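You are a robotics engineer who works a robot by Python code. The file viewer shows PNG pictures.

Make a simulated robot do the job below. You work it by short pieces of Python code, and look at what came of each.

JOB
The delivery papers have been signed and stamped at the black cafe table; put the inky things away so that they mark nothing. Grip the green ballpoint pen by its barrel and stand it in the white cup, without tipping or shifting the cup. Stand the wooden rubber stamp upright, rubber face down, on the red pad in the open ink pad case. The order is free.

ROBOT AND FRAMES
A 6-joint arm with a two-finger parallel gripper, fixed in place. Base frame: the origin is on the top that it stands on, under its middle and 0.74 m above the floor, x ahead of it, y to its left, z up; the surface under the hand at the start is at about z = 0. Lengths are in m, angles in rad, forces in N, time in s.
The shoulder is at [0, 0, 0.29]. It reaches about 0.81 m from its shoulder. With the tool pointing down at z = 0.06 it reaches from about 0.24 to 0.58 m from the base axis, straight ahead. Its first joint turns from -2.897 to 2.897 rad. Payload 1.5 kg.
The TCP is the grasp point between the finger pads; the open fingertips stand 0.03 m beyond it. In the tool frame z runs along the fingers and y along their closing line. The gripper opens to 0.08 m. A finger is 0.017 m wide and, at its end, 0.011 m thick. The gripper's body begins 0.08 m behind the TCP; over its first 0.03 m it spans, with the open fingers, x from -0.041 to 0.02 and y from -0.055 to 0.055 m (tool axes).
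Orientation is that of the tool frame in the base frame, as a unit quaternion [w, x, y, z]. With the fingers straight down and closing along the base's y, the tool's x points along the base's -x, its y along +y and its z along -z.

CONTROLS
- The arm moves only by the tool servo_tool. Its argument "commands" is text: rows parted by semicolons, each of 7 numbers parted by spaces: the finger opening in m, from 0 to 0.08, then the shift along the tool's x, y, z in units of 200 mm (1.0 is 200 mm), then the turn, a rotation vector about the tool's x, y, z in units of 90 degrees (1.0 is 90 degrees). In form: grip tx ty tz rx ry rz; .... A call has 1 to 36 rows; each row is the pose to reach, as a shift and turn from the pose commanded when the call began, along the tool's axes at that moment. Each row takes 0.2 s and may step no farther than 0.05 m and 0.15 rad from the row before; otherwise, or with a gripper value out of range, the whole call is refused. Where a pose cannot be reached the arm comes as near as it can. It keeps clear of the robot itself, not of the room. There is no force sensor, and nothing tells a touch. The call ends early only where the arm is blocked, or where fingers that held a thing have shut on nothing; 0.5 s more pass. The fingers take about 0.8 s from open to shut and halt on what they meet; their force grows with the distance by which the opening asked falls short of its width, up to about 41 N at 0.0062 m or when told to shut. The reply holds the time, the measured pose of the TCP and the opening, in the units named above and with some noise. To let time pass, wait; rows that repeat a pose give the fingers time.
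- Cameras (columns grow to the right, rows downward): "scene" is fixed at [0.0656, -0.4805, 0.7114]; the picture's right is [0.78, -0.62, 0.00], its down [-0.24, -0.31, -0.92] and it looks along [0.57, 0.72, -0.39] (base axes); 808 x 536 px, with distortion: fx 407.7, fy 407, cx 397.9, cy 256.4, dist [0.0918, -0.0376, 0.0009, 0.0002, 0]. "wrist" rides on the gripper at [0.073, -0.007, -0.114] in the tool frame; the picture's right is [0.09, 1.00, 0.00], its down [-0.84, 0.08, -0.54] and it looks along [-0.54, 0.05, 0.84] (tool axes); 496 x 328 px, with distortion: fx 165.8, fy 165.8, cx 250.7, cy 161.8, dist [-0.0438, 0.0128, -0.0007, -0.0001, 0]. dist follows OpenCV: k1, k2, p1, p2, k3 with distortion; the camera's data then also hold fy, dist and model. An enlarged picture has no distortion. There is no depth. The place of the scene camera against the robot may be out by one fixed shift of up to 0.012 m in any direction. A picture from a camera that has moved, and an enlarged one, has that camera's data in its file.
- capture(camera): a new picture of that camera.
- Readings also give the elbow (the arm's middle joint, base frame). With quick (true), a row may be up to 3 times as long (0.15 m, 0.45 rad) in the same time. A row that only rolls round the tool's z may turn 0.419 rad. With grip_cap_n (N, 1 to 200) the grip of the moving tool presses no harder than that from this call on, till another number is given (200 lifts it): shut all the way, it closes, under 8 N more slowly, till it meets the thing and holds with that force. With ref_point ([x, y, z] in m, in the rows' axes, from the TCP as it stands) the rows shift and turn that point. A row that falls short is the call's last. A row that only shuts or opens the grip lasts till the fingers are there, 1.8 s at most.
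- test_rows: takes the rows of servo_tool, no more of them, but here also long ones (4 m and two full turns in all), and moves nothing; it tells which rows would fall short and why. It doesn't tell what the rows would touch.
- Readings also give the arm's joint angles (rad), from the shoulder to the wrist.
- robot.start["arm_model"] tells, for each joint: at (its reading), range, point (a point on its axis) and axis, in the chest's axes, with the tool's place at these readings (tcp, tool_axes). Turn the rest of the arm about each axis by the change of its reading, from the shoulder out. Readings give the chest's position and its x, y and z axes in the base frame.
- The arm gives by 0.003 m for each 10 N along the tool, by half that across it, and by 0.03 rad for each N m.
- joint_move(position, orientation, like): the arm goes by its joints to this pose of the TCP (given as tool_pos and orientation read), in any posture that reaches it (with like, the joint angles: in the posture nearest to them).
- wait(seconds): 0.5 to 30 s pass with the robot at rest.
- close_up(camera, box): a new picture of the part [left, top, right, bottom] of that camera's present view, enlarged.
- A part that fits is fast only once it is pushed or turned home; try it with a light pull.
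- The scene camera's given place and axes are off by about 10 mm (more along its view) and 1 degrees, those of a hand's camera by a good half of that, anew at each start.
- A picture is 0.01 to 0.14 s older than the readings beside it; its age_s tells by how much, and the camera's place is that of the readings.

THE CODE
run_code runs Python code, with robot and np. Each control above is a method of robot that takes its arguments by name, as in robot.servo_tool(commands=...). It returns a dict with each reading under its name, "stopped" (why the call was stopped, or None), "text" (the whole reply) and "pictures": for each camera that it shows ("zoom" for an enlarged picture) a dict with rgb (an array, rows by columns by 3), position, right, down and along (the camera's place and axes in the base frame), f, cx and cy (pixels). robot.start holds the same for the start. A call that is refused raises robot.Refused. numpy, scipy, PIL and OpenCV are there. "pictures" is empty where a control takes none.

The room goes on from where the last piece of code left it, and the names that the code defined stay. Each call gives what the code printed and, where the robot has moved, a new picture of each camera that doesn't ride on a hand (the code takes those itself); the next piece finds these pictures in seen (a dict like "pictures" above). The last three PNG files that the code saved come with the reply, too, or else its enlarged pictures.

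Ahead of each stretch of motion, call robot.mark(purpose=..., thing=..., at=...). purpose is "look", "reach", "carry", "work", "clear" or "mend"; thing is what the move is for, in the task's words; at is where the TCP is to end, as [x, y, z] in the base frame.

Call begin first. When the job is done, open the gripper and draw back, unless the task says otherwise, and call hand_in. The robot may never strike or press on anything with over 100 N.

Request:
begin()

```text
The code runs in /workdir/runs/start0.
clock: 0.0
tool_pos: [0.2649, 0.376, 0.2164]
orientation: [0.002, 0.001, 1.0, 0.0]
gripper_width: 0.08
joint angles: [-0.955, 0.588, 0.0, 1.384, -0.393, 1.381, 0.565]
elbow: [0.1106, 0.1578, 0.5221]
chest position: [-0.0007, -0.0001, 0.2895]
chest axes: [[1.0, 0.0, 0.0], [0.0, 1.0, 0.0], [0.0, 0.0, 1.0]]
at 0 s; pictures: scene
```

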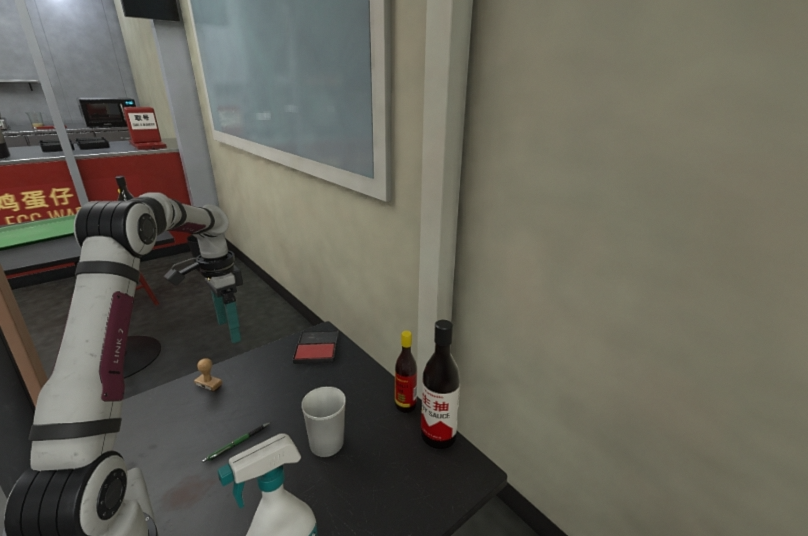

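```python
from PIL import Image
import cv2
print({k:v for k,v in robot.start.items() if k not in('pictures',)})
s=robot.capture(camera='scene'); w=robot.capture(camera='wrist')
print({k:v for k,v in s['pictures']['scene'].items() if k!='rgb'})
print({k:v for k,v in w['pictures']['wrist'].items() if k!='rgb'})
S0=s['pictures']['scene'];W0=w['pictures']['wrist']
Image.fromarray(W0['rgb']).resize((1488,984),Image.LANCZOS).save('w0.png')
z=robot.close_up(camera='scene',box=[170,300,470,500]); Z0=z['pictures']['zoom']
print({k:v for k,v in Z0.items() if k!='rgb'}, Z0['rgb'].shape)
Image.fromarray(Z0['rgb']).save('z0.png')
```

```text
{'stopped': None, 'text': 'clock: 0.0\ntool_pos: [0.2649, 0.376, 0.2164]\norientation: [0.002, 0.001, 1.0, 0.0]\ngripper_width: 0.08\njoint angles: [-0.955, 0.588, 0.0, 1.384, -0.393, 1.381, 0.565]\nelbow: [0.1106, 0.1578, 0.5221]\nchest position: [-0.0007, -0.0001, 0.2895]\nchest axes: [[1.0, 0.0, 0.0], [0.0, 1.0, 0.0], [0.0, 0.0, 1.0]]', 'clock': 0.0, 'tool_pos': [0.2649, 0.376, 0.2164], 'orientation': [0.002, 0.001, 1.0, 0.0], 'gripper_width': 0.08, 'joint angles': [-0.955, 0.588, 0.0, 1.384, -0.393, 1.381, 0.565], 'elbow': [0.1106, 0.1578, 0.5221], 'chest position': [-0.0007, -0.0001, 0.2895], 'chest axes': [[1.0, 0.0, 0.0], [0.0, 1.0, 0.0], [0.0, 0.0, 1.0]], 'arm_model': {'at': [-0.95522, 0.58748, 0.0, 1.38387, -0.39305, 1.37968, 0.56584], 'range': [[-2.86234, 2.86234], [-1.46608, 2.05949], [0.0, 0.0], [0.03491, 2.56563], [-2.86234, 2.86234], [-2.86234, 2.86234], [-3.00197, 3.00197]], 'point': [[0.0, 0.0, -0.1], [0.0, 0.0, 0.0], [0.0288, 0.0407, 0.0749], [0.1104, 0.1561, 0.2331], [0.1648, 0.233, 0.2258], [0.2661, 0.3762, 0.1516], [0.2663, 0.3763, 0.0816]], 'axis': [[0.0, 0.0, -1.0], [-0.8164, 0.5774, 0.0], [0.0, 0.0, 0.0], [-0.8164, 0.5774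, 0.0], [0.5317, 0.7518, -0.3899], [-0.4618, 0.7324, -0.5004], [0.0029, 0.0015, -1.0]], 'slides': [False, False, False, False, False, False, False], 'tcp': [0.2667, 0.3765, -0.0734], 'tool_axes': [[-1.0, 0.0013, -0.0029], [0.0013, 1.0, 0.0015], [0.0029, 0.0015, -1.0]]}}
{'position': array([ 0.0656, -0.4805,  0.7114]), 'right': array([ 0.7828, -0.6223,  0.    ]), 'down': array([-0.2437, -0.3065, -0.9201]), 'along': array([ 0.5726,  0.7203, -0.3916]), 'f': 407.7, 'cx': 397.9, 'cy': 256.4, 'fy': 407.0, 'dist': array([ 0.0918, -0.0376,  0.0009,  0.0002,  0.    ]), 'model': 'radial', 'age_s': 0.039}
{'position': array([0.1933, 0.3695, 0.3313]), 'right': array([-0.0916,  0.9958,  0.001 ]), 'down': array([0.8353, 0.0762, 0.5445]), 'along': array([ 0.5421,  0.0508, -0.8387]), 'f': 165.8, 'cx': 250.7, 'cy': 161.8, 'fy': 165.8, 'dist': array([-0.0438,  0.0128, -0.0007, -0.0001,  0.    ]), 'model': 'radial', 'age_s': 0.037}
{'position': array([ 0.0656, -0.4805,  0.7114]), 'right': array([ 0.7828, -0.6223,  0.    ]), 'down': array([-0.2437, -0.3065, -0.9201]), 'along': array([ 0.5726,  0.7203, -0.3916]), 'f': 1119.5, 'cx': 610.6, 'cy': -114.2, 'age_s': 0.039} (539, 808, 3)
at 0 s; pictures: w0.png, z0.png
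```

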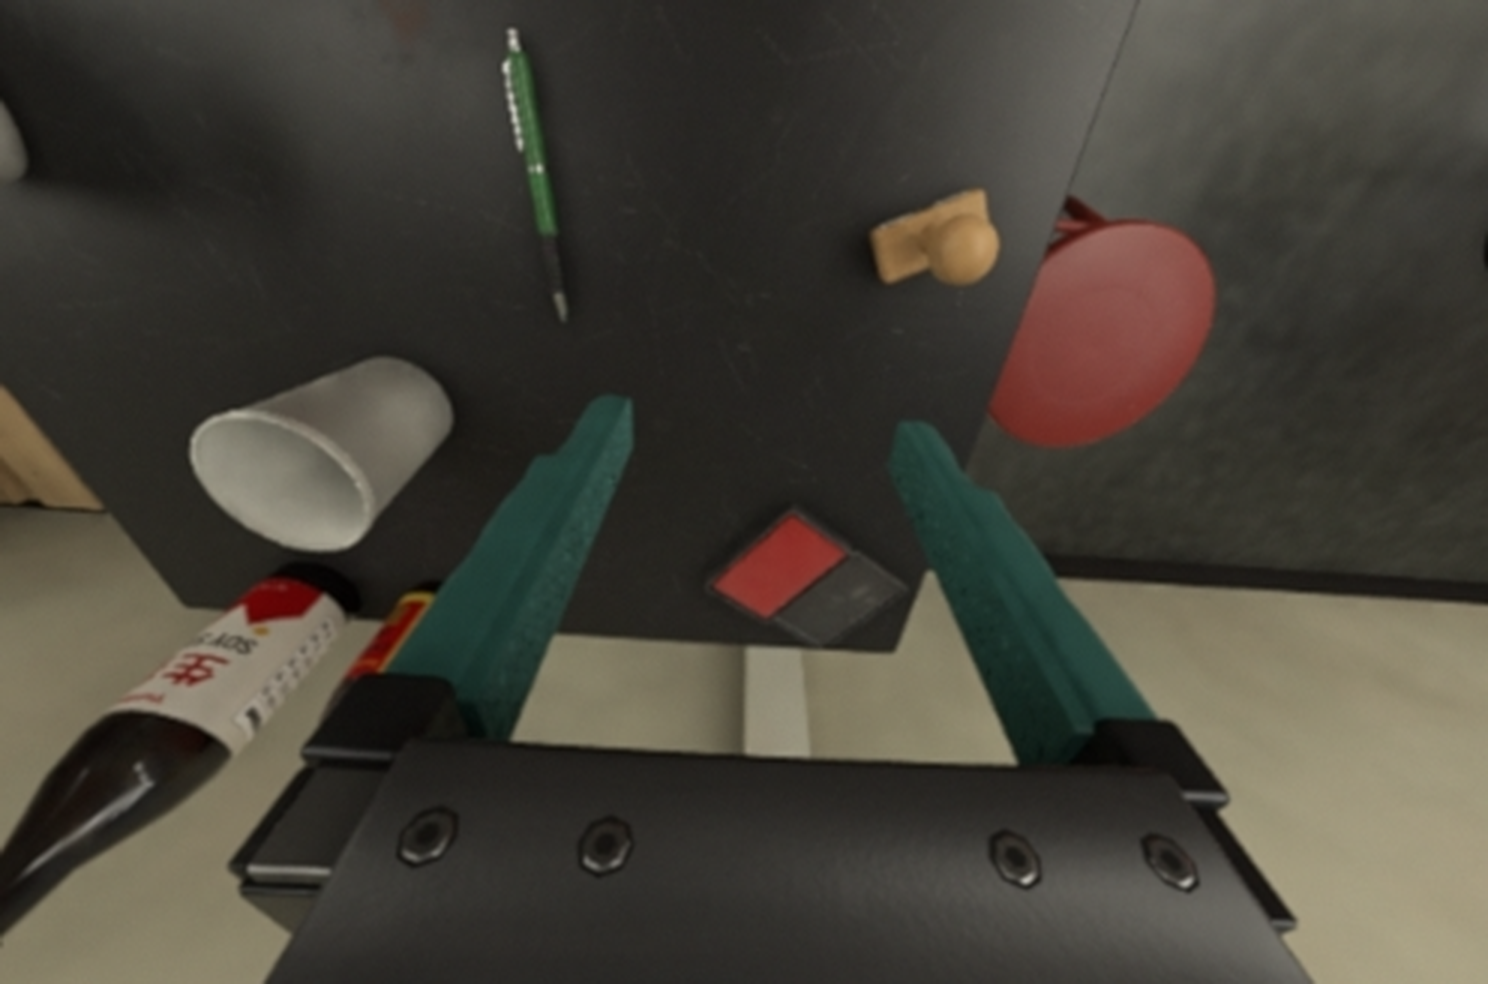

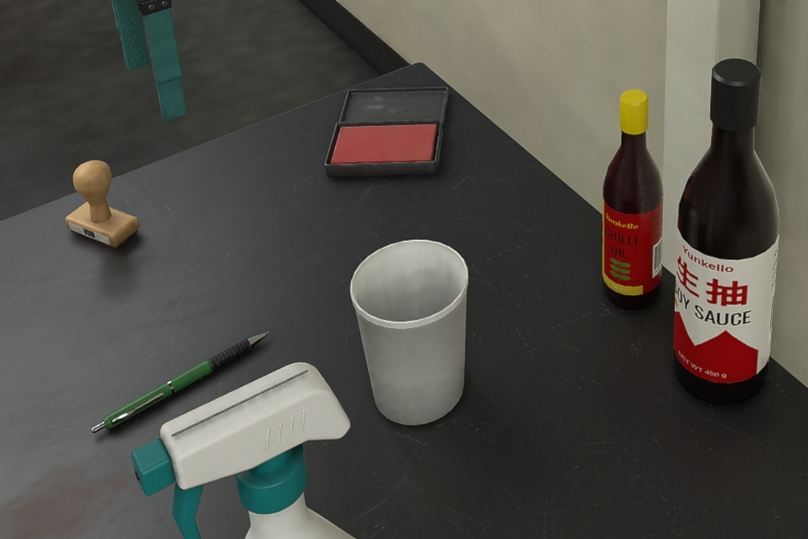

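```python
def zoom(cam,box,name):
    z=robot.close_up(camera=cam,box=box)['pictures']['zoom']
    Image.fromarray(z['rgb']).save(name); print(name,z['rgb'].shape,z['f'],z['cx'],z['cy']); return z
Zs=zoom('scene',[170,345,250,405],'zs.png')
Zp=zoom('scene',[275,315,355,375],'zp.png')
Zc=zoom('scene',[195,375,355,475],'zc.png')
```

```text
zs.png (539, 808, 3) 3700.0 2068.1 -783.1
zp.png (539, 808, 3) 3679.9 1145.3 -524.1
zc.png (539, 808, 3) 2112.7 1025.1 -584.4
at 0 s; pictures: zs.png, zp.png, zc.png
```

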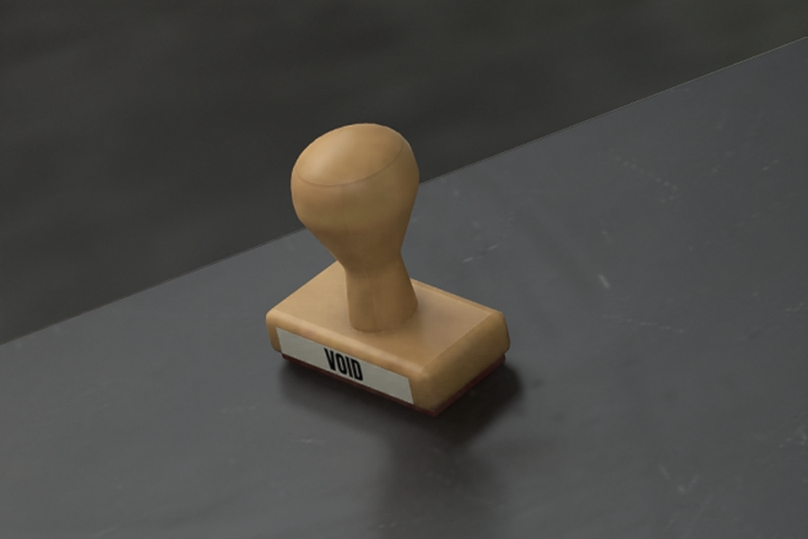

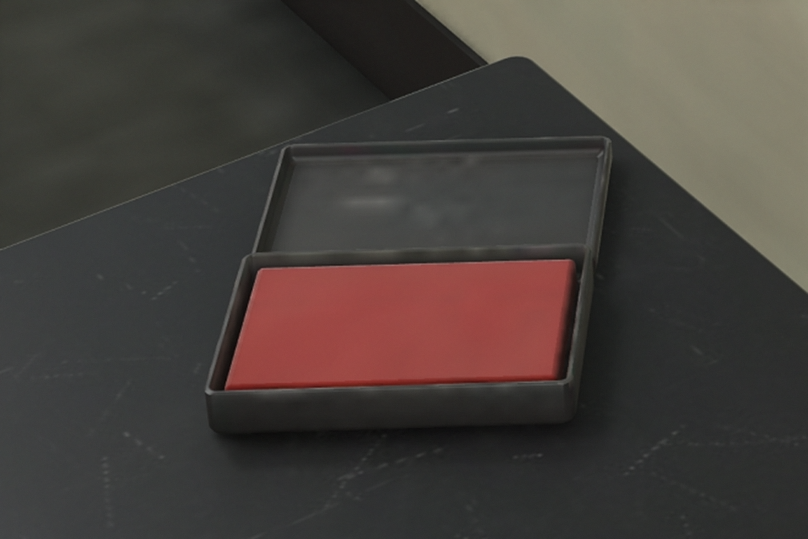

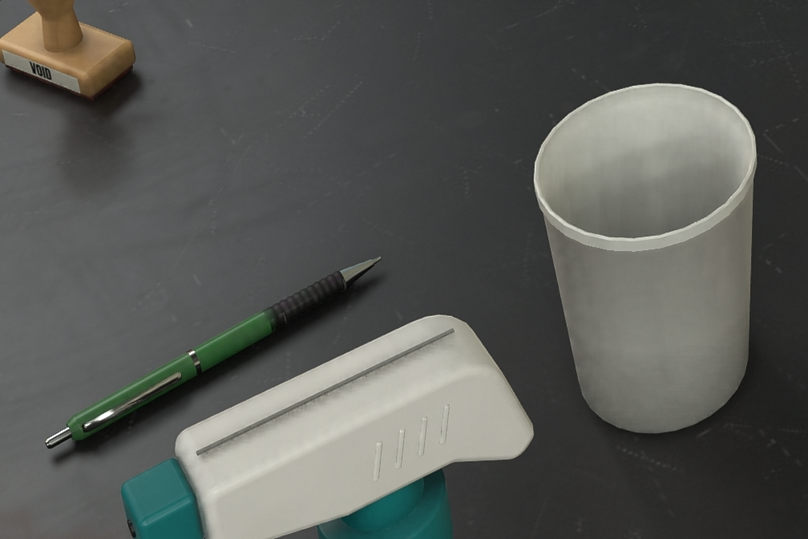

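```python
Ws=zoom('wrist',[270,50,350,105],'ws.png')
Wp=zoom('wrist',[225,160,315,220],'wp.png')
Wc=zoom('wrist',[50,0,260,195],'wc.png')
```

```text
ws.png (324, 496, 3) 930.6 -93.2 644.7
wp.png (324, 496, 3) 884.9 143.1 9.4
wc.png (324, 496, 3) 266.0 407.4 268.6
at 0 s; pictures: ws.png, wp.png, wc.png
```

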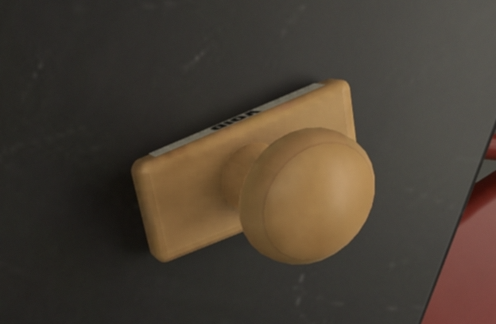

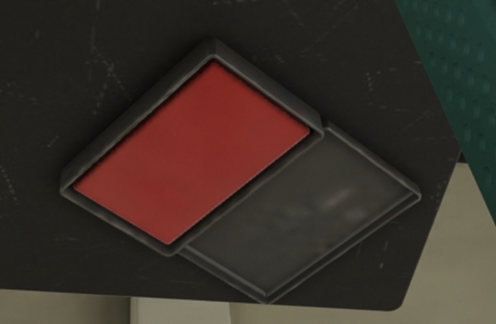

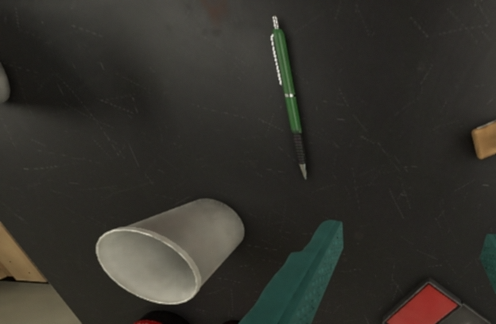

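```python
np.set_printoptions(precision=4,suppress=True,linewidth=150)
def ray(P,u,v):
    if 'dist' in P and P.get('dist') is not None:
        K=np.array([[P['f'],0,P['cx']],[0,P.get('fy',P['f']),P['cy']],[0,0,1]])
        x,y=cv2.undistortPoints(np.array([[[u,v]]],float),K,np.array(P['dist']))[0,0]
    else: x,y=(u-P['cx'])/P['f'],(v-P['cy'])/P['f']
    d=np.array(P['right'])*x+np.array(P['down'])*y+np.array(P['along'])
    return np.array(P['position']),d/np.linalg.norm(d)
def onz(P,u,v,z):
    o,d=ray(P,u,v); return o+d*(z-o[2])/d[2]
def tri(*obs):
    A=np.zeros((3,3));b=np.zeros(3);rs=[ray(*o) for o in obs]
    for o,d in rs:
        M=np.eye(3)-np.outer(d,d);A+=M;b+=M@o
    p=np.linalg.solve(A,b)
    return p,[float(np.linalg.norm(np.cross(p-o,d))) for o,d in rs]
def proj(P,p):
    q=np.array(p)-P['position'];c=np.array([q@P['right'],q@P['down'],q@P['along']])
    if P.get('dist') is not None:
        K=np.array([[P['f'],0,P['cx']],[0,P.get('fy',P['f']),P['cy']],[0,0,1]])
        return cv2.projectPoints(c.reshape(1,3),np.zeros(3),np.zeros(3),K,np.array(P['dist']))[0].ravel()
    return np.array([P['f']*c[0]/c[2]+P['cx'],P['f']*c[1]/c[2]+P['cy']])
pairs={'pen tip':((Zc,381,258),(Wc,305.5,180),0.005),
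'pen button':((Zc,46,443),(Wc,274.5,16),0.005),
'pen ring':((Zc,195,361),(Wc,289.5,95),0.006),
'pad near-left':((Zp,226,389),(Wp,214,57),0.012),
'pad near-right':((Zp,558,379),(Wp,73,187),0.012),
'pad far-right':((Zp,572,260),(Wp,169,246),0.012),
'pad far-left':((Zp,259,268),(Wp,310,130),0.012),
'lid far-left':((Zp,286,145),(Wp,420,195),0.008),
'lid far-right':((Zp,610,139),(Wp,266,302),0.008),
'table corner':((Zp,520,56),(Wp,402,309),0.0),
'knob':((Zs,355,180),(Ws,307,196),0.05),
'stamp near right top':((Zs,424,376),(Ws,135,160),0.015),
'stamp far right top':((Zs,503,315),(Ws,158,260),0.015),
'stamp near left top':((Zs,269,316),(Ws,346,81),0.015),
}
for k,(a,b,z) in pairs.items():
    p,e=tri(a,b); print(k,p,np.round(e,4),'| scene',onz(*a,z),'wrist',onz(*b,z))
```

```text
pen tip [0.288  0.2552 0.0034] [0.0013 0.0013] | scene [0.2861 0.2532 0.005 ] wrist [0.2889 0.2556 0.005 ]
pen button [0.1432 0.2443 0.0039] [0.0006 0.0006] | scene [0.1425 0.2432 0.005 ] wrist [0.1439 0.2446 0.005 ]
pen ring [0.2033 0.2487 0.0036] [0.0003 0.0003] | scene [0.2026 0.2463 0.006 ] wrist [0.2035 0.2496 0.006 ]
pad near-left [0.423  0.4229 0.011 ] [0.0002 0.0002] | scene [0.4228 0.4218 0.012 ] wrist [0.422  0.4226 0.012 ]
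pad near-right [0.506  0.3637 0.0119] [0.0009 0.0009] | scene [0.505  0.3628 0.012 ] wrist [0.5071 0.3639 0.012 ]
pad far-right [0.5413 0.415  0.013 ] [0.0016 0.0016] | scene [0.5401 0.4144 0.012 ] wrist [0.5447 0.4157 0.012 ]
pad far-left [0.4591 0.4732 0.0125] [0.0004 0.0004] | scene [0.4589 0.4734 0.012 ] wrist [0.4601 0.4735 0.012 ]
lid far-left [0.5002 0.5381 0.0085] [0.0001 0.0001] | scene [0.5004 0.5388 0.008 ] wrist [0.5007 0.5384 0.008 ]
lid far-right [0.5903 0.4751 0.0066] [0.0001 0.0001] | scene [0.5891 0.473  0.008 ] wrist [0.5888 0.4747 0.008 ]
table corner [ 0.6014  0.5576 -0.0041] [0.0008 0.0008] | scene [0.5974 0.5505 0.    ] wrist [0.5976 0.5559 0.    ]
knob [0.2176 0.4788 0.0595] [0.0004 0.0004] | scene [0.2194 0.4927 0.05  ] wrist [0.2188 0.4825 0.05  ]
stamp near right top [0.2173 0.4413 0.0157] [0.0002 0.0002] | scene [0.2176 0.4422 0.015 ] wrist [0.2171 0.4415 0.015 ]
stamp far right top [0.2437 0.4553 0.0146] [0.0008 0.0008] | scene [0.2428 0.4547 0.015 ] wrist [0.2445 0.4552 0.015 ]
stamp near left top [0.1913 0.4991 0.0124] [0. 0.] | scene [0.1908 0.4955 0.015 ] wrist [0.1914 0.498  0.015 ]
at 0 s; pictures: none, as the robot has not moved
```

```python
from scipy.optimize import least_squares
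Zc2=zoom('scene',[270,378,380,463],'zc2.png')
Zf=zoom('scene',[140,235,300,350],'zf.png')
Wc2=zoom('wrist',[55,112,160,190],'wc2.png')
Image.fromarray(Wc2['rgb']).resize((992,648),Image.LANCZOS).save('wc2.png')
```

```text
zc2.png (539, 808, 3) 2655.3 871.0 -780.6
zf.png (539, 808, 3) 1923.6 1223.9 100.5
wc2.png (324, 496, 3) 663.9 838.6 206.3
at 0 s; pictures: zc2.png, zf.png, wc2.png
```

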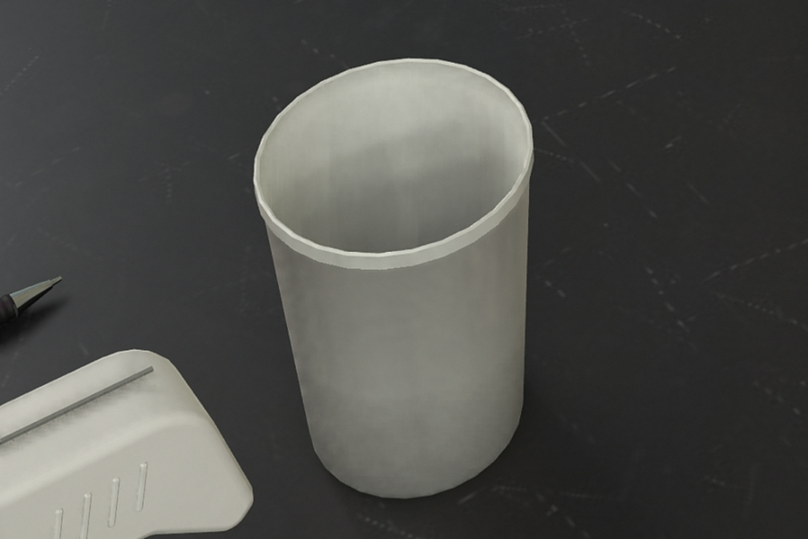

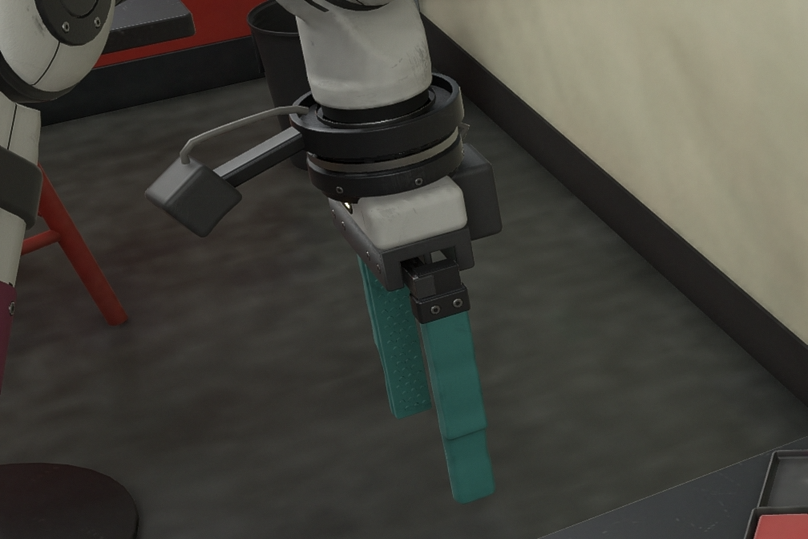

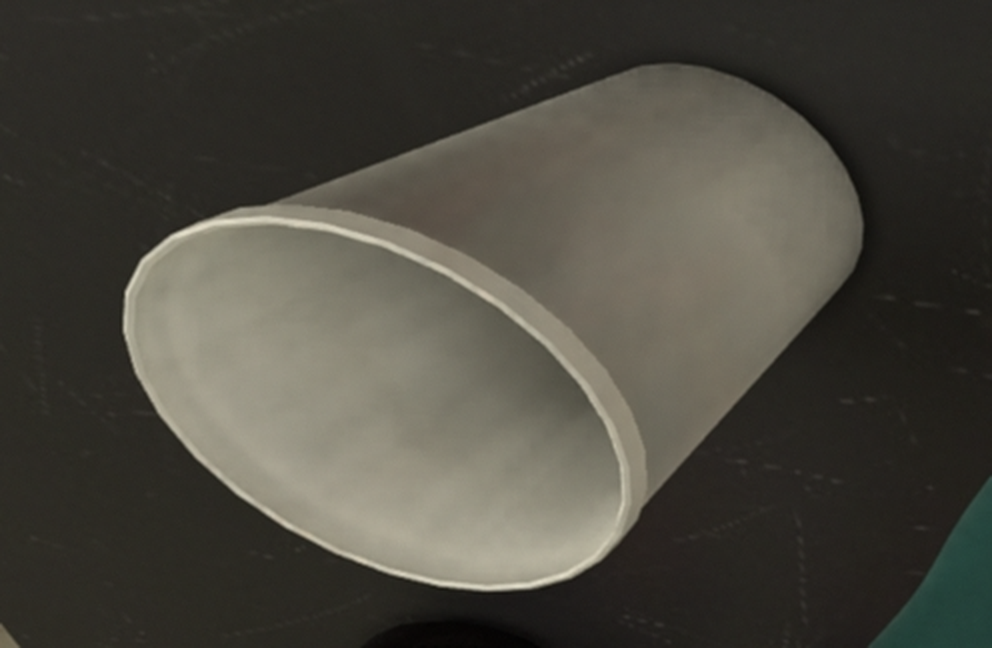

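```python
rimS=[(256,180),(272,124),(320,84),(410,60),(480,74),(520,104),(532,142),(517,188),(470,229),(385,254),(320,247),(275,220)]
rimW=[((u+.5)/2-.5,(v+.5)/2-.5) for u,v in [(127,320),(145,262),(200,228),(265,219),(380,242),(480,292),(570,372),(620,460),(623,520),(575,573),(490,587),(380,567),(280,522),(190,445)]]
botS=[(320,462),(350,487),(400,498),(450,489),(495,461),(520,421)]
botW=[((u+.5)/2-.5,(v+.5)/2-.5) for u,v in [(670,64),(730,76),(790,112),(840,167),(862,222),(858,258)]]
def f(x):
    r=[np.linalg.norm(onz(Zc2,u,v,x[2])[:2]-x[:2])-x[3] for u,v in rimS]
    r+=[np.linalg.norm(onz(Wc2,u,v,x[2])[:2]-x[:2])-x[3] for u,v in rimW]
    return r
o=least_squares(f,[0.34,0.12,0.11,0.04]);print('rim',o.x,np.round(o.fun,4))
for P,pts in((Zc2,botS),(Wc2,botW)):
    o=least_squares(lambda x:[np.linalg.norm(onz(P,u,v,0)[:2]-x[:2])-x[2] for u,v in pts],[0.34,0.12,0.03]);print('bottom',o.x)
# fingers check
from scipy.spatial.transform import Rotation as Rot, Slerp
def q2R(q): return Rot.from_quat([q[1],q[2],q[3],q[0]]).as_matrix()
def R2q(R):
    q=Rot.from_matrix(R).as_quat(); return [q[3],q[0],q[1],q[2]]
p0=np.array(robot.start['tool_pos']);R0=q2R(robot.start['orientation'])
for x in(-.0085,.0085):
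    for y in(-.051,-.04,.04):
        pt=p0+R0@[x,y,.03]; print(x,y,proj(Zf,pt),proj(W0,pt)*3+1)
# other things
print('spray top',[onz(Z0,240,400,z) for z in(.2,.25,.3)])
print('soy',onz(Z0,718,378,0),'chilli',onz(Z0,631,292,0), 'spray base(wrist)',onz(W0,8,52,0))
AM=robot.start['arm_model'];CH=np.array(robot.start['chest position'])
def fk(q,allp=False):
    T=np.eye(4);pts=[]
    for i in range(7):
        a=np.array(AM['axis'][i]);p=np.array(AM['point'][i])
        pts.append(T[:3,:3]@p+T[:3,3]+CH)
        if np.linalg.norm(a)==0: continue
        R=Rot.from_rotvec(a/np.linalg.norm(a)*(q[i]-AM['at'][i])).as_matrix()
        M=np.eye(4);M[:3,:3]=R;M[:3,3]=p-R@p;T=T@M
    P=T[:3,:3]@AM['tcp']+T[:3,3]+CH;R=T[:3,:3]@np.array(AM['tool_axes']).T
    return (P,R,pts) if allp else (P,R)
idx=[0,1,3,4,5,6];rng=np.array(AM['range'])
def ik(p,R,q0):
    def g(x):
        q=np.zeros(7);q[idx]=x;P,RR=fk(q)
        return np.r_[P-p,0.2*Rot.from_matrix(RR@R.T).as_rotvec()]
    o=least_squares(g,np.clip(np.array(q0)[idx],rng[idx,0]+1e-4,rng[idx,1]-1e-4),bounds=(rng[idx,0],rng[idx,1]))
    q=np.zeros(7);q[idx]=o.x;return q,np.linalg.norm(o.fun)
Zpen=zoom('scene',[195,415,280,470],'zpen.png')
Wpen=zoom('wrist',[150,5,210,62],'wpen.png')
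Wf=zoom('wrist',[170,110,340,200],'wf.png')
```

```text
rim [0.3587 0.1279 0.1111 0.0432] [ 0.0017  0.0012 -0.0002 -0.0018 -0.003  -0.0022 -0.0016 -0.0005  0.0003  0.0013  0.0019  0.002  -0.0008 -0.0013 -0.0017 -0.0016 -0.0014 -0.0011
 -0.0007  0.0005  0.0018  0.0024  0.0018  0.0015  0.0017  0.    ]
bottom [0.3571 0.1292 0.0352]
bottom [0.3615 0.1269 0.0362]
-0.0085 -0.051 [504.0676 494.8786] [595.3721 439.6381]
-0.0085 -0.04 [495.9357 484.3324] [628.9434 442.3417]
-0.0085 0.04 [440.7956 412.8214] [868.0771 461.8864]
0.0085 -0.051 [467.6361 508.1604] [591.2947 391.0429]
0.0085 -0.04 [459.7371 497.3843] [626.8215 393.9953]
0.0085 0.04 [406.216  424.3686] [879.5788 415.8987]
spray top [array([0.1922, 0.0129, 0.2   ]), array([ 0.1798, -0.0354,  0.25  ]), array([ 0.1674, -0.0836,  0.3   ])]
soy [ 0.5486 -0.0106  0.    ] chilli [0.5544 0.1057 0.    ] spray base(wrist) [ 0.2247 -0.0399  0.    ]
zpen.png (539, 808, 3) 4002.6 1934.3 -1508.8
wpen.png (324, 496, 3) 883.7 636.1 864.6
wf.png (324, 496, 3) 476.8 235.0 181.8
at 0 s; pictures: zpen.png, wpen.png, wf.png
```

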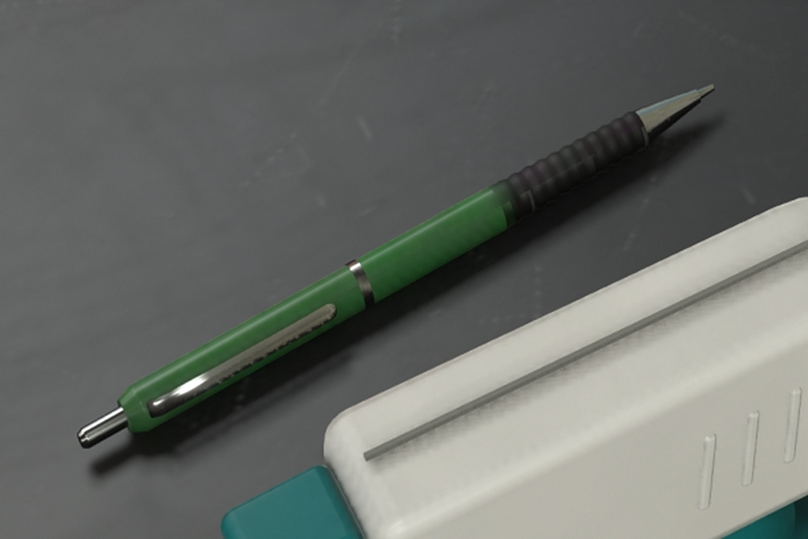

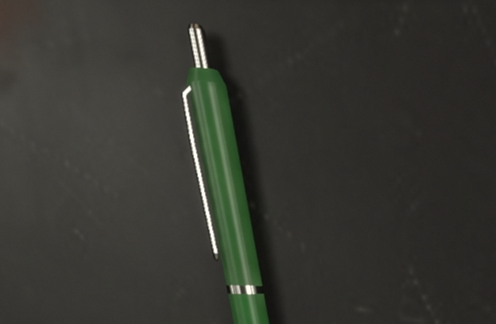

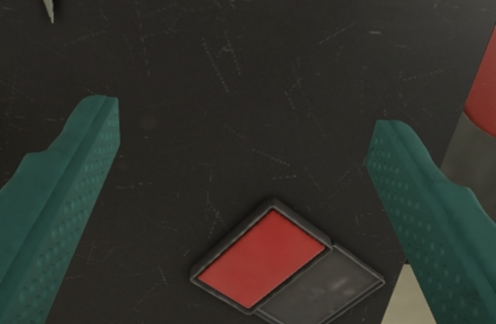

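```python
RD=np.diag([-1.,1,-1])
def RT(yaw,tilt=0):
    # tilt>0: fingers point toward the heading (yaw), body leans back
    return Rot.from_euler('z',yaw,degrees=True).as_matrix()@Rot.from_euler('y',-tilt,degrees=True).as_matrix()@RD
print(RT(0,35))
q=np.array(robot.start['joint angles'])
for n,p,R in [('stamp',[.218,.477,.058],RT(-5)),('pad',[.483,.419,.07],RT(25)),('pad up',[.483,.419,.15],RT(25)),('pen up',[.16,.249,.10],RT(4.3,35)),('pen',[.19,.249,.03],RT(4.3,35)),('pen40',[.19,.249,.03],RT(4.3,40))]:
    q,e=ik(np.array(p),R,q);print(n,q,round(e,4))
qp=q
for yaw in(0,30,45,60,90,120,150):
  for z in(.22,.105):
    h=np.array([np.cos(np.radians(yaw)),np.sin(np.radians(yaw)),0])
    q,e=ik(np.array([.359,.128,z])+h*0.005,RT(yaw,-33),q);print(yaw,z,q,round(e,4),[np.round(x,2) for x in fk(q,True)[2][3:]])
```

```text
[[-0.8192  0.      0.5736]
 [ 0.      1.      0.    ]
 [-0.5736  0.     -0.8192]]
stamp [-1.141   1.0493  0.      1.1082 -0.3148  1.1541  0.9135] 0.0
pad [-0.714   1.466   0.      0.2064 -0.4691  1.584  -0.1913] 0.0379
pad up [-0.714   1.3354  0.      0.2065 -0.5337  1.7366 -0.2559] 0.0417
pen up [-1.4376  0.4227  0.      2.4959 -1.6344  0.697   2.5689] 0.0
pen [-1.317   0.7225  0.      2.4315 -2.1008  0.7141  2.9776] 0.0
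pen40 [-1.3782  0.7696  0.      2.4294 -2.1133  0.8308  3.002 ] 0.0011
0 0.22 [-0.0513  0.4532  0.      1.8408 -2.3558 -1.2878  3.002 ] 0.1406 [array([0.16, 0.01, 0.55]), array([0.24, 0.01, 0.51]), array([0.39, 0.02, 0.38]), array([0.37, 0.04, 0.32])]
0 0.105 [-0.0959  0.7127  0.      1.8192 -2.4101 -1.0771  3.002 ] 0.1104 [array([0.22, 0.02, 0.5 ]), array([0.29, 0.03, 0.44]), array([0.4 , 0.04, 0.28]), array([0.38, 0.06, 0.22])]
30 0.22 [-0.2457  0.5332  0.      1.5839 -2.6268 -1.5694  3.002 ] 0.1027 [array([0.17, 0.04, 0.53]), array([0.26, 0.07, 0.51]), array([0.42, 0.11, 0.41]), array([0.4 , 0.1 , 0.35])]
30 0.105 [-0.2653  0.7802  0.      1.585  -2.6998 -1.3427  3.002 ] 0.0814 [array([0.22, 0.06, 0.48]), array([0.3 , 0.08, 0.44]), array([0.43, 0.12, 0.3 ]), array([0.41, 0.12, 0.24])]
45 0.22 [-0.3501  0.5717  0.      1.4977 -2.7346 -1.6811  3.002 ] 0.076 [array([0.18, 0.06, 0.53]), array([0.26, 0.1 , 0.51]), array([0.42, 0.15, 0.42]), array([0.4 , 0.14, 0.35])]
45 0.105 [-0.3622  0.8123  0.      1.5081 -2.8214 -1.4417  3.002 ] 0.0591 [array([0.22, 0.08, 0.47]), array([0.3 , 0.11, 0.44]), array([0.43, 0.16, 0.31]), array([0.41, 0.15, 0.24])]
60 0.22 [-0.4513  0.6018  0.      1.4474 -2.8343 -1.763   3.002 ] 0.0457 [array([0.17, 0.08, 0.52]), array([0.26, 0.13, 0.51]), array([0.41, 0.2 , 0.42]), array([0.4 , 0.17, 0.35])]
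60 0.105 [-0.4434  0.8657  0.      1.4061 -2.8623 -1.5865  3.002 ] 0.0367 [array([0.22, 0.11, 0.46]), array([0.3 , 0.14, 0.43]), array([0.43, 0.21, 0.3 ]), array([0.41, 0.18, 0.24])]
90 0.22 [-0.5835  0.6717  0.      1.3259 -2.8623 -1.9657  2.9175] 0.0346 [array([0.17, 0.12, 0.51]), array([0.25, 0.17, 0.5 ]), array([0.4 , 0.26, 0.42]), array([0.39, 0.23, 0.36])]
90 0.105 [-0.5626  0.971   0.      1.214  -2.8623 -1.8468  2.9039] 0.061 [array([0.22, 0.14, 0.43]), array([0.3 , 0.19, 0.41]), array([0.43, 0.27, 0.3 ]), array([0.41, 0.24, 0.24])]
120 0.22 [-0.5775  0.5974  0.      1.3542 -2.8623 -1.87    2.3781] 0.0838 [array([0.16, 0.11, 0.52]), array([0.24, 0.16, 0.52]), array([0.39, 0.25, 0.44]), array([0.38, 0.22, 0.38])]
120 0.105 [-0.5567  0.9067  0.      1.2481 -2.8623 -1.7501  2.3647] 0.1116 [array([0.22, 0.13, 0.45]), array([0.29, 0.18, 0.43]), array([0.43, 0.27, 0.32]), array([0.41, 0.24, 0.26])]
150 0.22 [-0.259   0.0704  0.      2.2456 -2.8623 -0.4307  0.6407] 0.0938 [array([0.05, 0.01, 0.59]), array([0.13, 0.04, 0.55]), array([0.27, 0.07, 0.42]), array([0.3 , 0.08, 0.36])]
150 0.105 [-0.656   0.5092  0.      2.2104 -1.439   0.6432 -0.9676] 0.0 [array([0.14, 0.11, 0.54]), array([0.19, 0.14, 0.47]), array([0.25, 0.19, 0.29]), array([0.28, 0.17, 0.23])]
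at 0 s; pictures: none, as the robot has not moved
```

```python
qs=np.array(robot.start['joint angles'])
for t in(20,25,30):
  for hd in (11,20):
    q=qs
    for n,p,R in [('stamp up',[.18,.47,.13],RT(hd,t)),('stamp',[.212,.476,.07],RT(hd,t)),('pad up',[.478,.414,.13],RT(hd+30,t)),('pad',[.478,.414,.082],RT(hd+30,t))]:
        q,e=ik(np.array(p),R,q);print(t,hd,n,q,round(e,4))
for a in(28,32,35):
    R=RT(4.3,a);p=np.array([.214,.249,.006])-R[:,2]*.03
    q,e=ik(p,R,qp);print('pen',a,q,round(e,4))
for yaw in(90,120,150):
  for z in(.22,.105):
    q,e=ik(np.array([.359,.128,z]),RT(yaw,-33),[-.65,.5,0,2.2,-1.4,.64,-.97]);print(yaw,z,q,round(e,4),[np.round(x,2) for x in fk(q,True)[2][3:]])
# knob size
c=np.array([.2176,.4788,.0595])
for P,pts in((Ws,[(240,205),(375,185),(315,127),(300,265)]),(Zs,[(291,185),(419,175),(360,124)]),(Zs,[(345,272),(402,258)])):
    print([round(float(np.linalg.norm(np.cross(c-ray(P,*u)[0],ray(P,*u)[1]))),4) for u in pts])
```

```text
20 11 stamp up [-1.3438  0.7527  0.      1.4723 -0.6953  0.9567  1.1864] 0.0
20 11 stamp [-1.2818  0.9115  0.      1.406  -0.698   0.8333  1.2205] 0.0
20 11 pad up [-0.713   1.0964  0.      0.7905 -0.2837  1.0593 -0.288 ] 0.0
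20 11 pad [-0.713   1.1689  0.      0.8186 -0.2472  0.9389 -0.2518] 0.0
20 20 stamp up [-1.3312  0.7218  0.      1.5321 -0.662   0.8581  1.0612] 0.0
20 20 stamp [-1.2682  0.8831  0.      1.4666 -0.6689  0.7323  1.0971] 0.0
20 20 pad up [-0.6914  1.1029  0.      0.7773 -0.2123  1.0755 -0.5076] 0.0
20 20 pad [-0.6914  1.175   0.      0.8059 -0.1688  0.9552 -0.4817] 0.0
25 11 stamp up [-1.3798  0.7459  0.      1.517  -0.8262  0.9274  1.3383] 0.0
25 11 stamp [-1.3158  0.9052  0.      1.4534 -0.851   0.8025  1.3982] 0.0
25 11 pad up [-0.7129  1.0144  0.      0.9833 -0.2132  0.8233 -0.2187] 0.0
25 11 pad [-0.7129  1.0956  0.      0.9996 -0.1809  0.7083 -0.1869] 0.0
25 20 stamp up [-1.365   0.7087  0.      1.59   -0.8071  0.8063  1.2424] 0.0
25 20 stamp [-1.2995  0.8712  0.      1.5271 -0.8467  0.6794  1.3136] 0.0
25 20 pad up [-0.6853  1.0208  0.      0.9704 -0.1016  0.843  -0.4801] 0.0
25 20 pad [-0.6853  1.1016  0.      0.987  -0.0542  0.7291 -0.4677] 0.0
30 11 stamp up [-1.4153  0.7461  0.      1.5559 -0.9673  0.919   1.4902] 0.0
30 11 stamp [-1.3495  0.9062  0.      1.4933 -1.016   0.7973  1.5755] 0.0
30 11 pad up [-0.7128  0.957   0.      1.1333 -0.1539  0.6118 -0.1615] 0.0
30 11 pad [-0.7128  1.0453  0.      1.1413 -0.1235  0.4995 -0.1324] 0.0
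30 20 stamp up [-1.3987  0.7029  0.      1.6414 -0.9745  0.7801  1.4338] 0.0
30 20 stamp [-1.331   0.8673  0.      1.5793 -1.0529  0.6589  1.5432] 0.0
30 20 pad up [-0.6791  0.9636  0.      1.1199  0.0212  0.6382 -0.4901] 0.0
30 20 pad [-0.6791  1.0515  0.      1.128   0.0857  0.5283 -0.5008] 0.0
pen 28 [-1.1926  0.6597  0.      2.407  -2.0247  0.5334  2.8539] 0.0
pen 32 [-1.2476  0.6919  0.      2.4227 -2.0915  0.6362  2.9305] 0.0
pen 35 [-1.289   0.7204  0.      2.4301 -2.1236  0.713   2.9719] 0.0
90 0.22 [-0.6087  0.5553  0.      1.5625 -0.9786  1.6776 -1.2989] 0.0 [array([0.15, 0.1 , 0.53]), array([0.23, 0.16, 0.51]), array([0.36, 0.25, 0.41]), array([0.36, 0.21, 0.35])]
90 0.105 [-0.6087  0.7712  0.      1.6473 -0.8924  1.3385 -1.019 ] 0.0 [array([0.19, 0.13, 0.48]), array([0.26, 0.18, 0.44]), array([0.36, 0.25, 0.29]), array([0.36, 0.21, 0.23])]
120 0.22 [-0.6655  0.3824  0.      1.8486 -1.0118  1.2962 -1.4323] 0.0 [array([0.11, 0.09, 0.56]), array([0.18, 0.14, 0.53]), array([0.3 , 0.23, 0.41]), array([0.32, 0.2 , 0.35])]
120 0.105 [-0.6655  0.6369  0.      1.9327 -1.0675  0.987  -1.0611] 0.0 [array([0.16, 0.12, 0.51]), array([0.22, 0.17, 0.45]), array([0.3 , 0.23, 0.29]), array([0.32, 0.2 , 0.23])]
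150 0.22 [-0.6415  0.2059  0.      2.1126 -1.0493  0.8801 -1.6149] 0.0 [array([0.07, 0.05, 0.58]), array([0.14, 0.11, 0.54]), array([0.25, 0.19, 0.41]), array([0.29, 0.17, 0.35])]
150 0.105 [-0.6414  0.5128  0.      2.2025 -1.4413  0.638  -0.9775] 0.0 [array([0.14, 0.1 , 0.54]), array([0.19, 0.14, 0.47]), array([0.25, 0.19, 0.29]), array([0.29, 0.17, 0.23])]
[0.0169, 0.0159, 0.0157, 0.0173]
[0.0165, 0.0159, 0.015]
[0.0249, 0.0254]
at 0 s; pictures: none, as the robot has not moved
```

```python
from scipy.interpolate import CubicSpline, PchipInterpolator
cmd={'p':np.array([0.2649,0.376,0.2164]),'R':q2R([0.002,0.001,1.0,0.0]),'g':0.08}
def rows_of(poses):
    out=[]
    for p,R,g in poses:
        t=cmd['R'].T@(np.array(p)-cmd['p'])/0.2; r=Rot.from_matrix(cmd['R'].T@R).as_rotvec()/(np.pi/2)
        out.append(' '.join('%.5f'%x for x in [g,*t,*r]))
    return '; '.join(out)
def bez(ctrl,s):
    c=[np.array(x,float) for x in ctrl]
    while len(c)>1: c=[a*(1-s)+b*s for a,b in zip(c[:-1],c[1:])]
    return c[0]
def ease(s): return 0.5-0.5*np.cos(np.pi*np.clip(s,0,1))
def path(ctrl,R,g,n,rw=(0,1),gw=(0,1)):
    sl=Slerp([0,1],Rot.from_matrix([cmd['R'],R]));out=[]
    for i in range(1,n+1):
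        t=i/n;s=0.3*t+0.7*ease(t)
        tr=np.clip((t-rw[0])/(rw[1]-rw[0]),0,1);sr=0.4*tr+0.6*ease(tr)
        sg=np.clip((t-gw[0])/(gw[1]-gw[0]),0,1)
        out.append((bez([cmd['p']]+list(ctrl),s),sl(min(1,sr)).as_matrix(),cmd['g']+(g-cmd['g'])*sg))
    return out
def steps(poses):
    P=[(cmd['p'],cmd['R'],0)]+list(poses)
    return max(np.linalg.norm(a[0]-b[0]) for a,b in zip(P[:-1],P[1:])),max(Rot.from_matrix(a[1].T@b[1]).magnitude() for a,b in zip(P[:-1],P[1:]))
def go(poses,**kw):
    global last
    r=robot.servo_tool(commands=rows_of(poses),**kw);last=r
    cmd['p'],cmd['R'],cmd['g']=np.array(poses[-1][0]),poses[-1][1],poses[-1][2]
    print(r['text']);print('stopped',r['stopped'],'err',np.array(r['tool_pos'])-cmd['p'],Rot.from_matrix(q2R(r['orientation'])@cmd['R'].T).as_rotvec())
    return r
knob=np.array([.2185,.4765,.060]);Rs=RT(11,20)
pre=knob-Rs[:,2]*0.07
ps=path([pre-Rs[:,2]*0.04+[0.01,-0.01,0],pre],Rs,0.062,8);print(steps(ps))
print(robot.test_rows(commands=rows_of(ps))['text'])
robot.mark(purpose='reach',thing='wooden rubber stamp',at=list(knob-Rs[:,2]*0.005))
r=go(ps)
W1=robot.capture(camera='wrist')['pictures']['wrist']
Image.fromarray(W1['rgb']).resize((1488,984),Image.LANCZOS).save('w1.png')
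def zat(cam,P,p,w,name,k=2):
    u,v=proj(P,p);h=w*0.655
    z=robot.close_up(camera=cam,box=[int(u-w/2),int(v-h/2),int(u+w/2),int(v+h/2)])['pictures']['zoom']
    im=Image.fromarray(z['rgb'])
    if cam=='wrist':
        z=dict(z);im=im.resize((im.width*k,im.height*k),Image.LANCZOS);z['rgb']=np.array(im);z['f']*=k;z['cx']=(z['cx']+.5)*k-.5;z['cy']=(z['cy']+.5)*k-.5
    im.save(name);return z
Ws1=zat('wrist',W1,knob,150,'ws1.png');print(proj(Ws1,knob))
```

```text
(np.float64(0.029599723676560313), 0.06516084545362369)
every row is in reach
clock: 2.2
tool_pos: [0.1963, 0.4719, 0.1257]
orientation: [0.173, -0.095, 0.98, 0.015]
gripper_width: 0.062
joint angles: [-1.312, 0.78, 0.0, 1.435, -0.689, 0.956, 1.148]
elbow: [0.0578, 0.2223, 0.4826]
joints allow a turn about the tool's z of: [1.745, -4.014]
chest position: [-0.0007, -0.0001, 0.2895]
chest axes: [[1.0, 0.0, 0.0], [0.0, 1.0, 0.0], [0.0, 0.0, 1.0]]
stopped None err [ 0.0013 -0.     -0.0001] [-0.0034 -0.0007  0.0007]
[498.3204 329.572 ]
at 2 s; pictures: scene, w1.png, ws1.png
```

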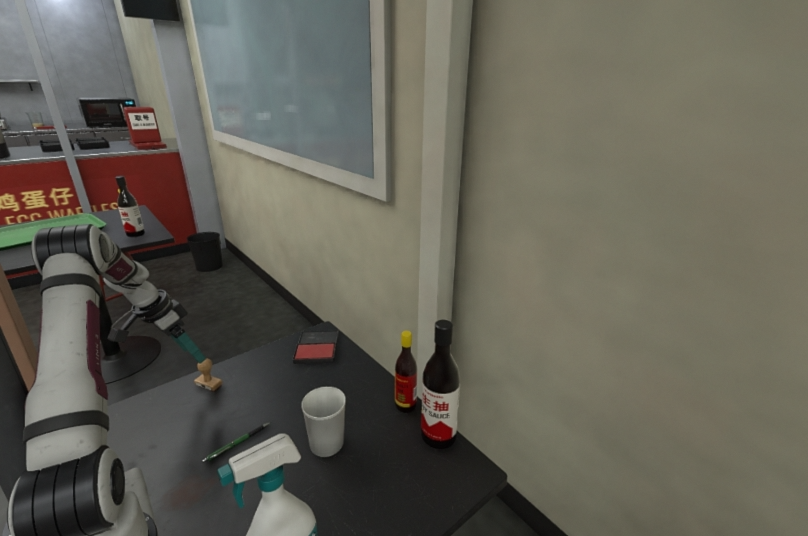

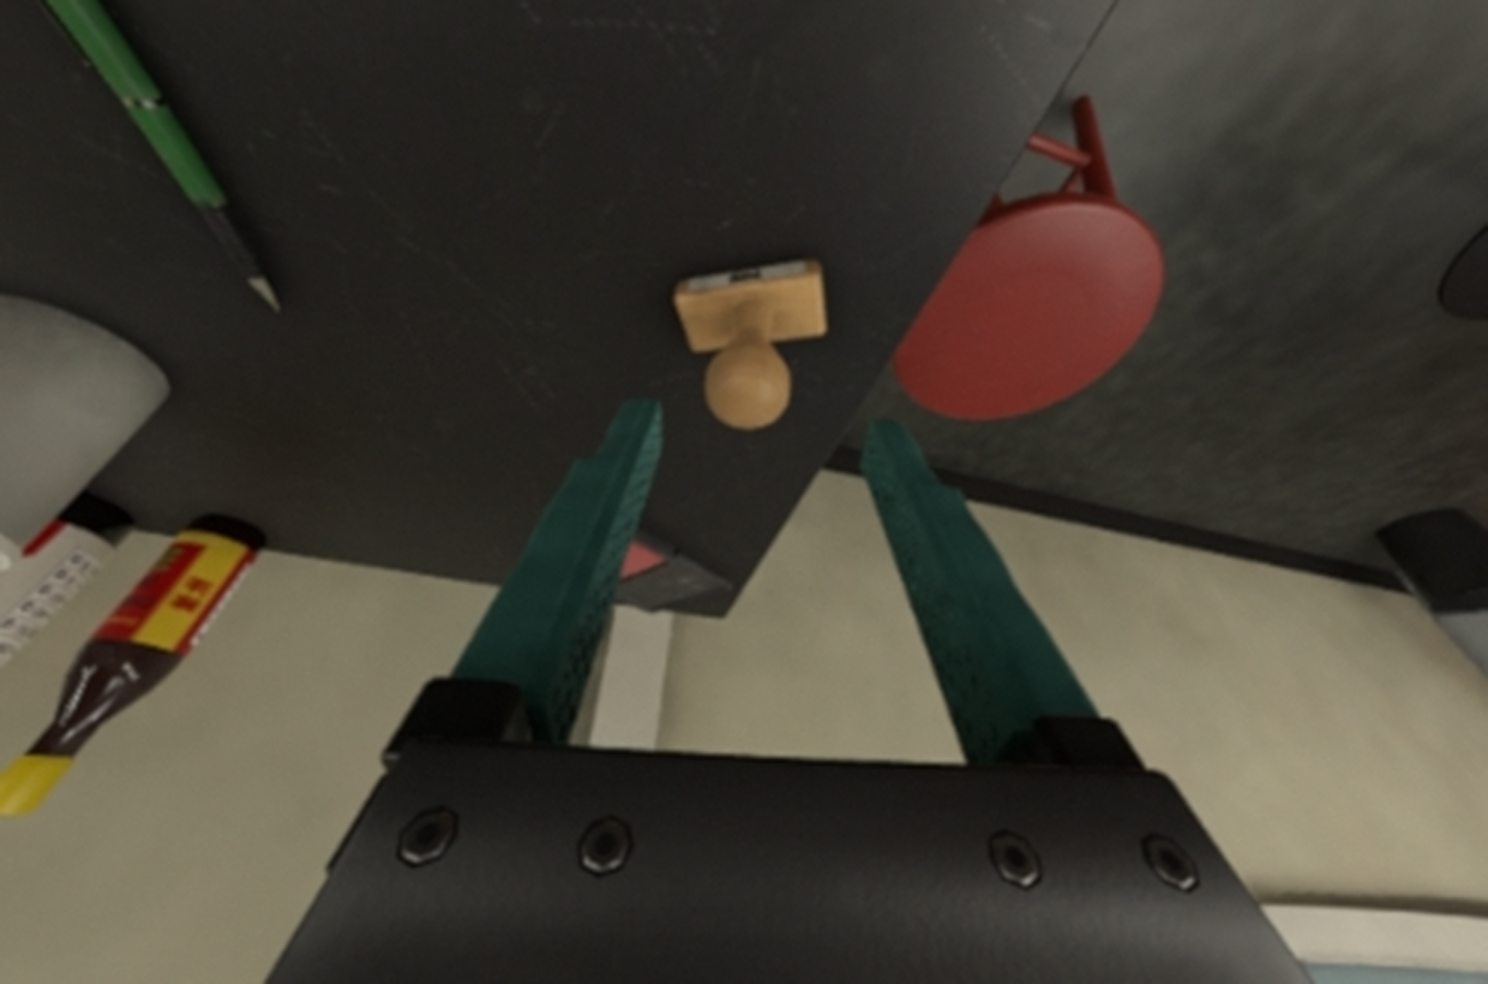

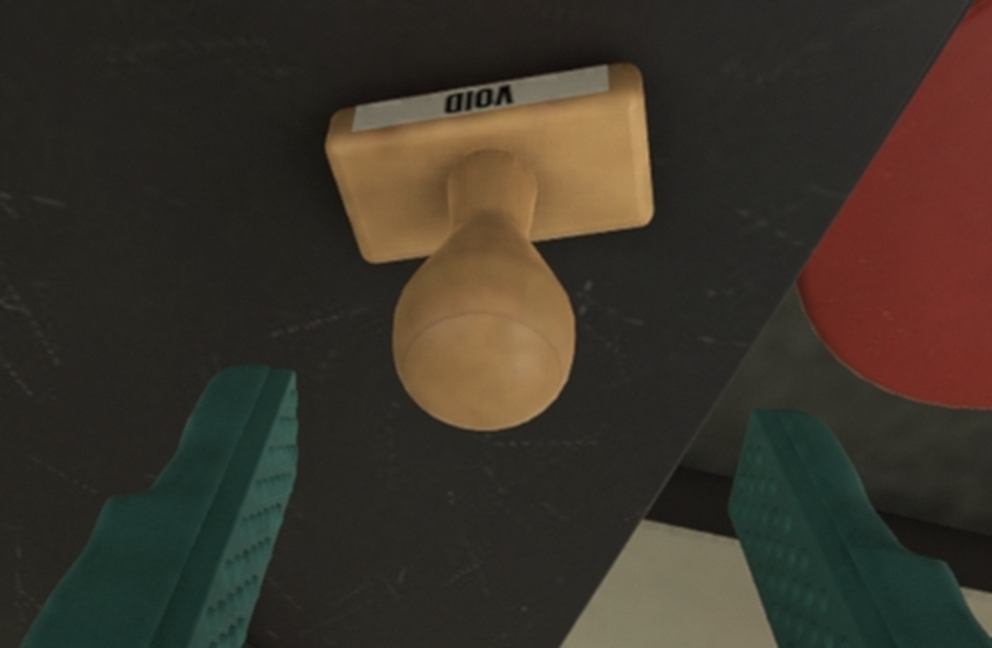

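```python
r1=last
Wp1=zat('wrist',W1,[.245,.252,.005],130,'wp1.png')
Wq1=zat('wrist',W1,[.53,.5,.005],80,'wq1.png')
Zf1=zat('scene',S0,[.19,.47,.1],150,'zf1.png')
```

```text
at 2 s; pictures: wp1.png, wq1.png, zf1.png
```

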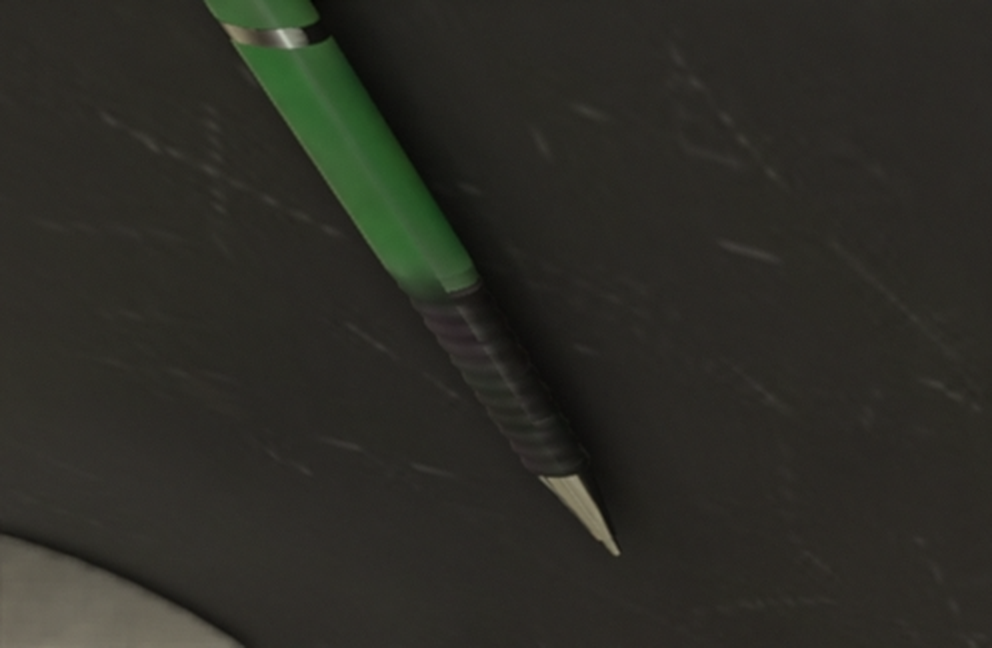

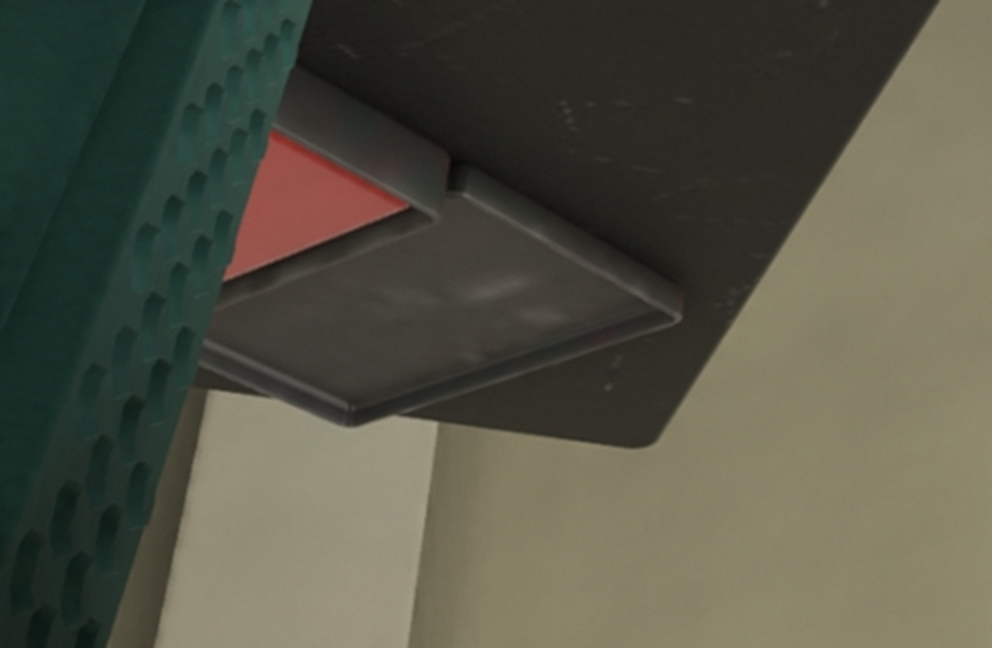

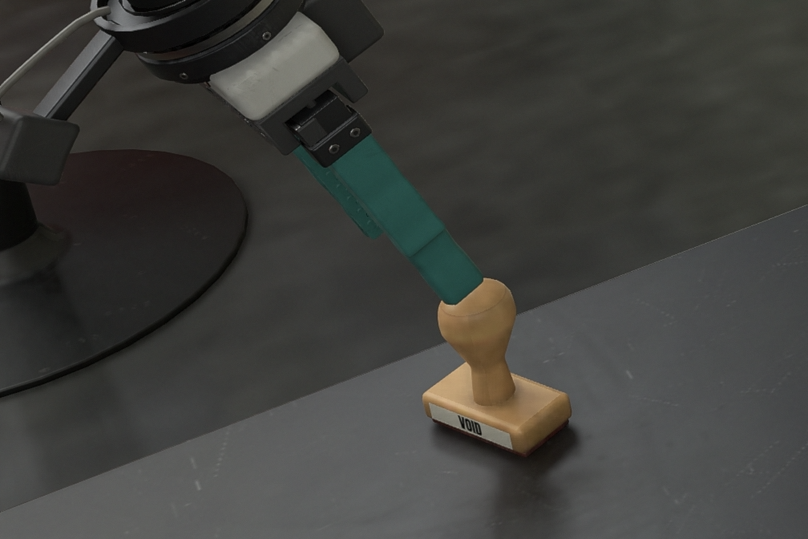

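```python
def camR(P): return np.array([P['right'],P['down'],P['along']]).T
def orth(M):
    u,_,v=np.linalg.svd(M);return u@v
print([P['position'] for P in (W1,Ws1,Wp1,Wq1)],[P['position'] for P in (W0,Ws,Wp,Wc,Wf)])
rr=robot.capture(camera='wrist');Pw=rr['pictures']['wrist'];print(rr['text'])
```

```text
[array([0.0927, 0.4452, 0.2092]), array([0.0927, 0.4452, 0.2092]), array([0.0927, 0.4452, 0.2092]), array([0.0927, 0.4452, 0.2092])] [array([0.1933, 0.3695, 0.3313]), array([0.1933, 0.3695, 0.3313]), array([0.1933, 0.3695, 0.3313]), array([0.1933, 0.3695, 0.3313]), array([0.1933, 0.3695, 0.3313])]
taken
at 2 s; pictures: none, as the robot has not moved
```

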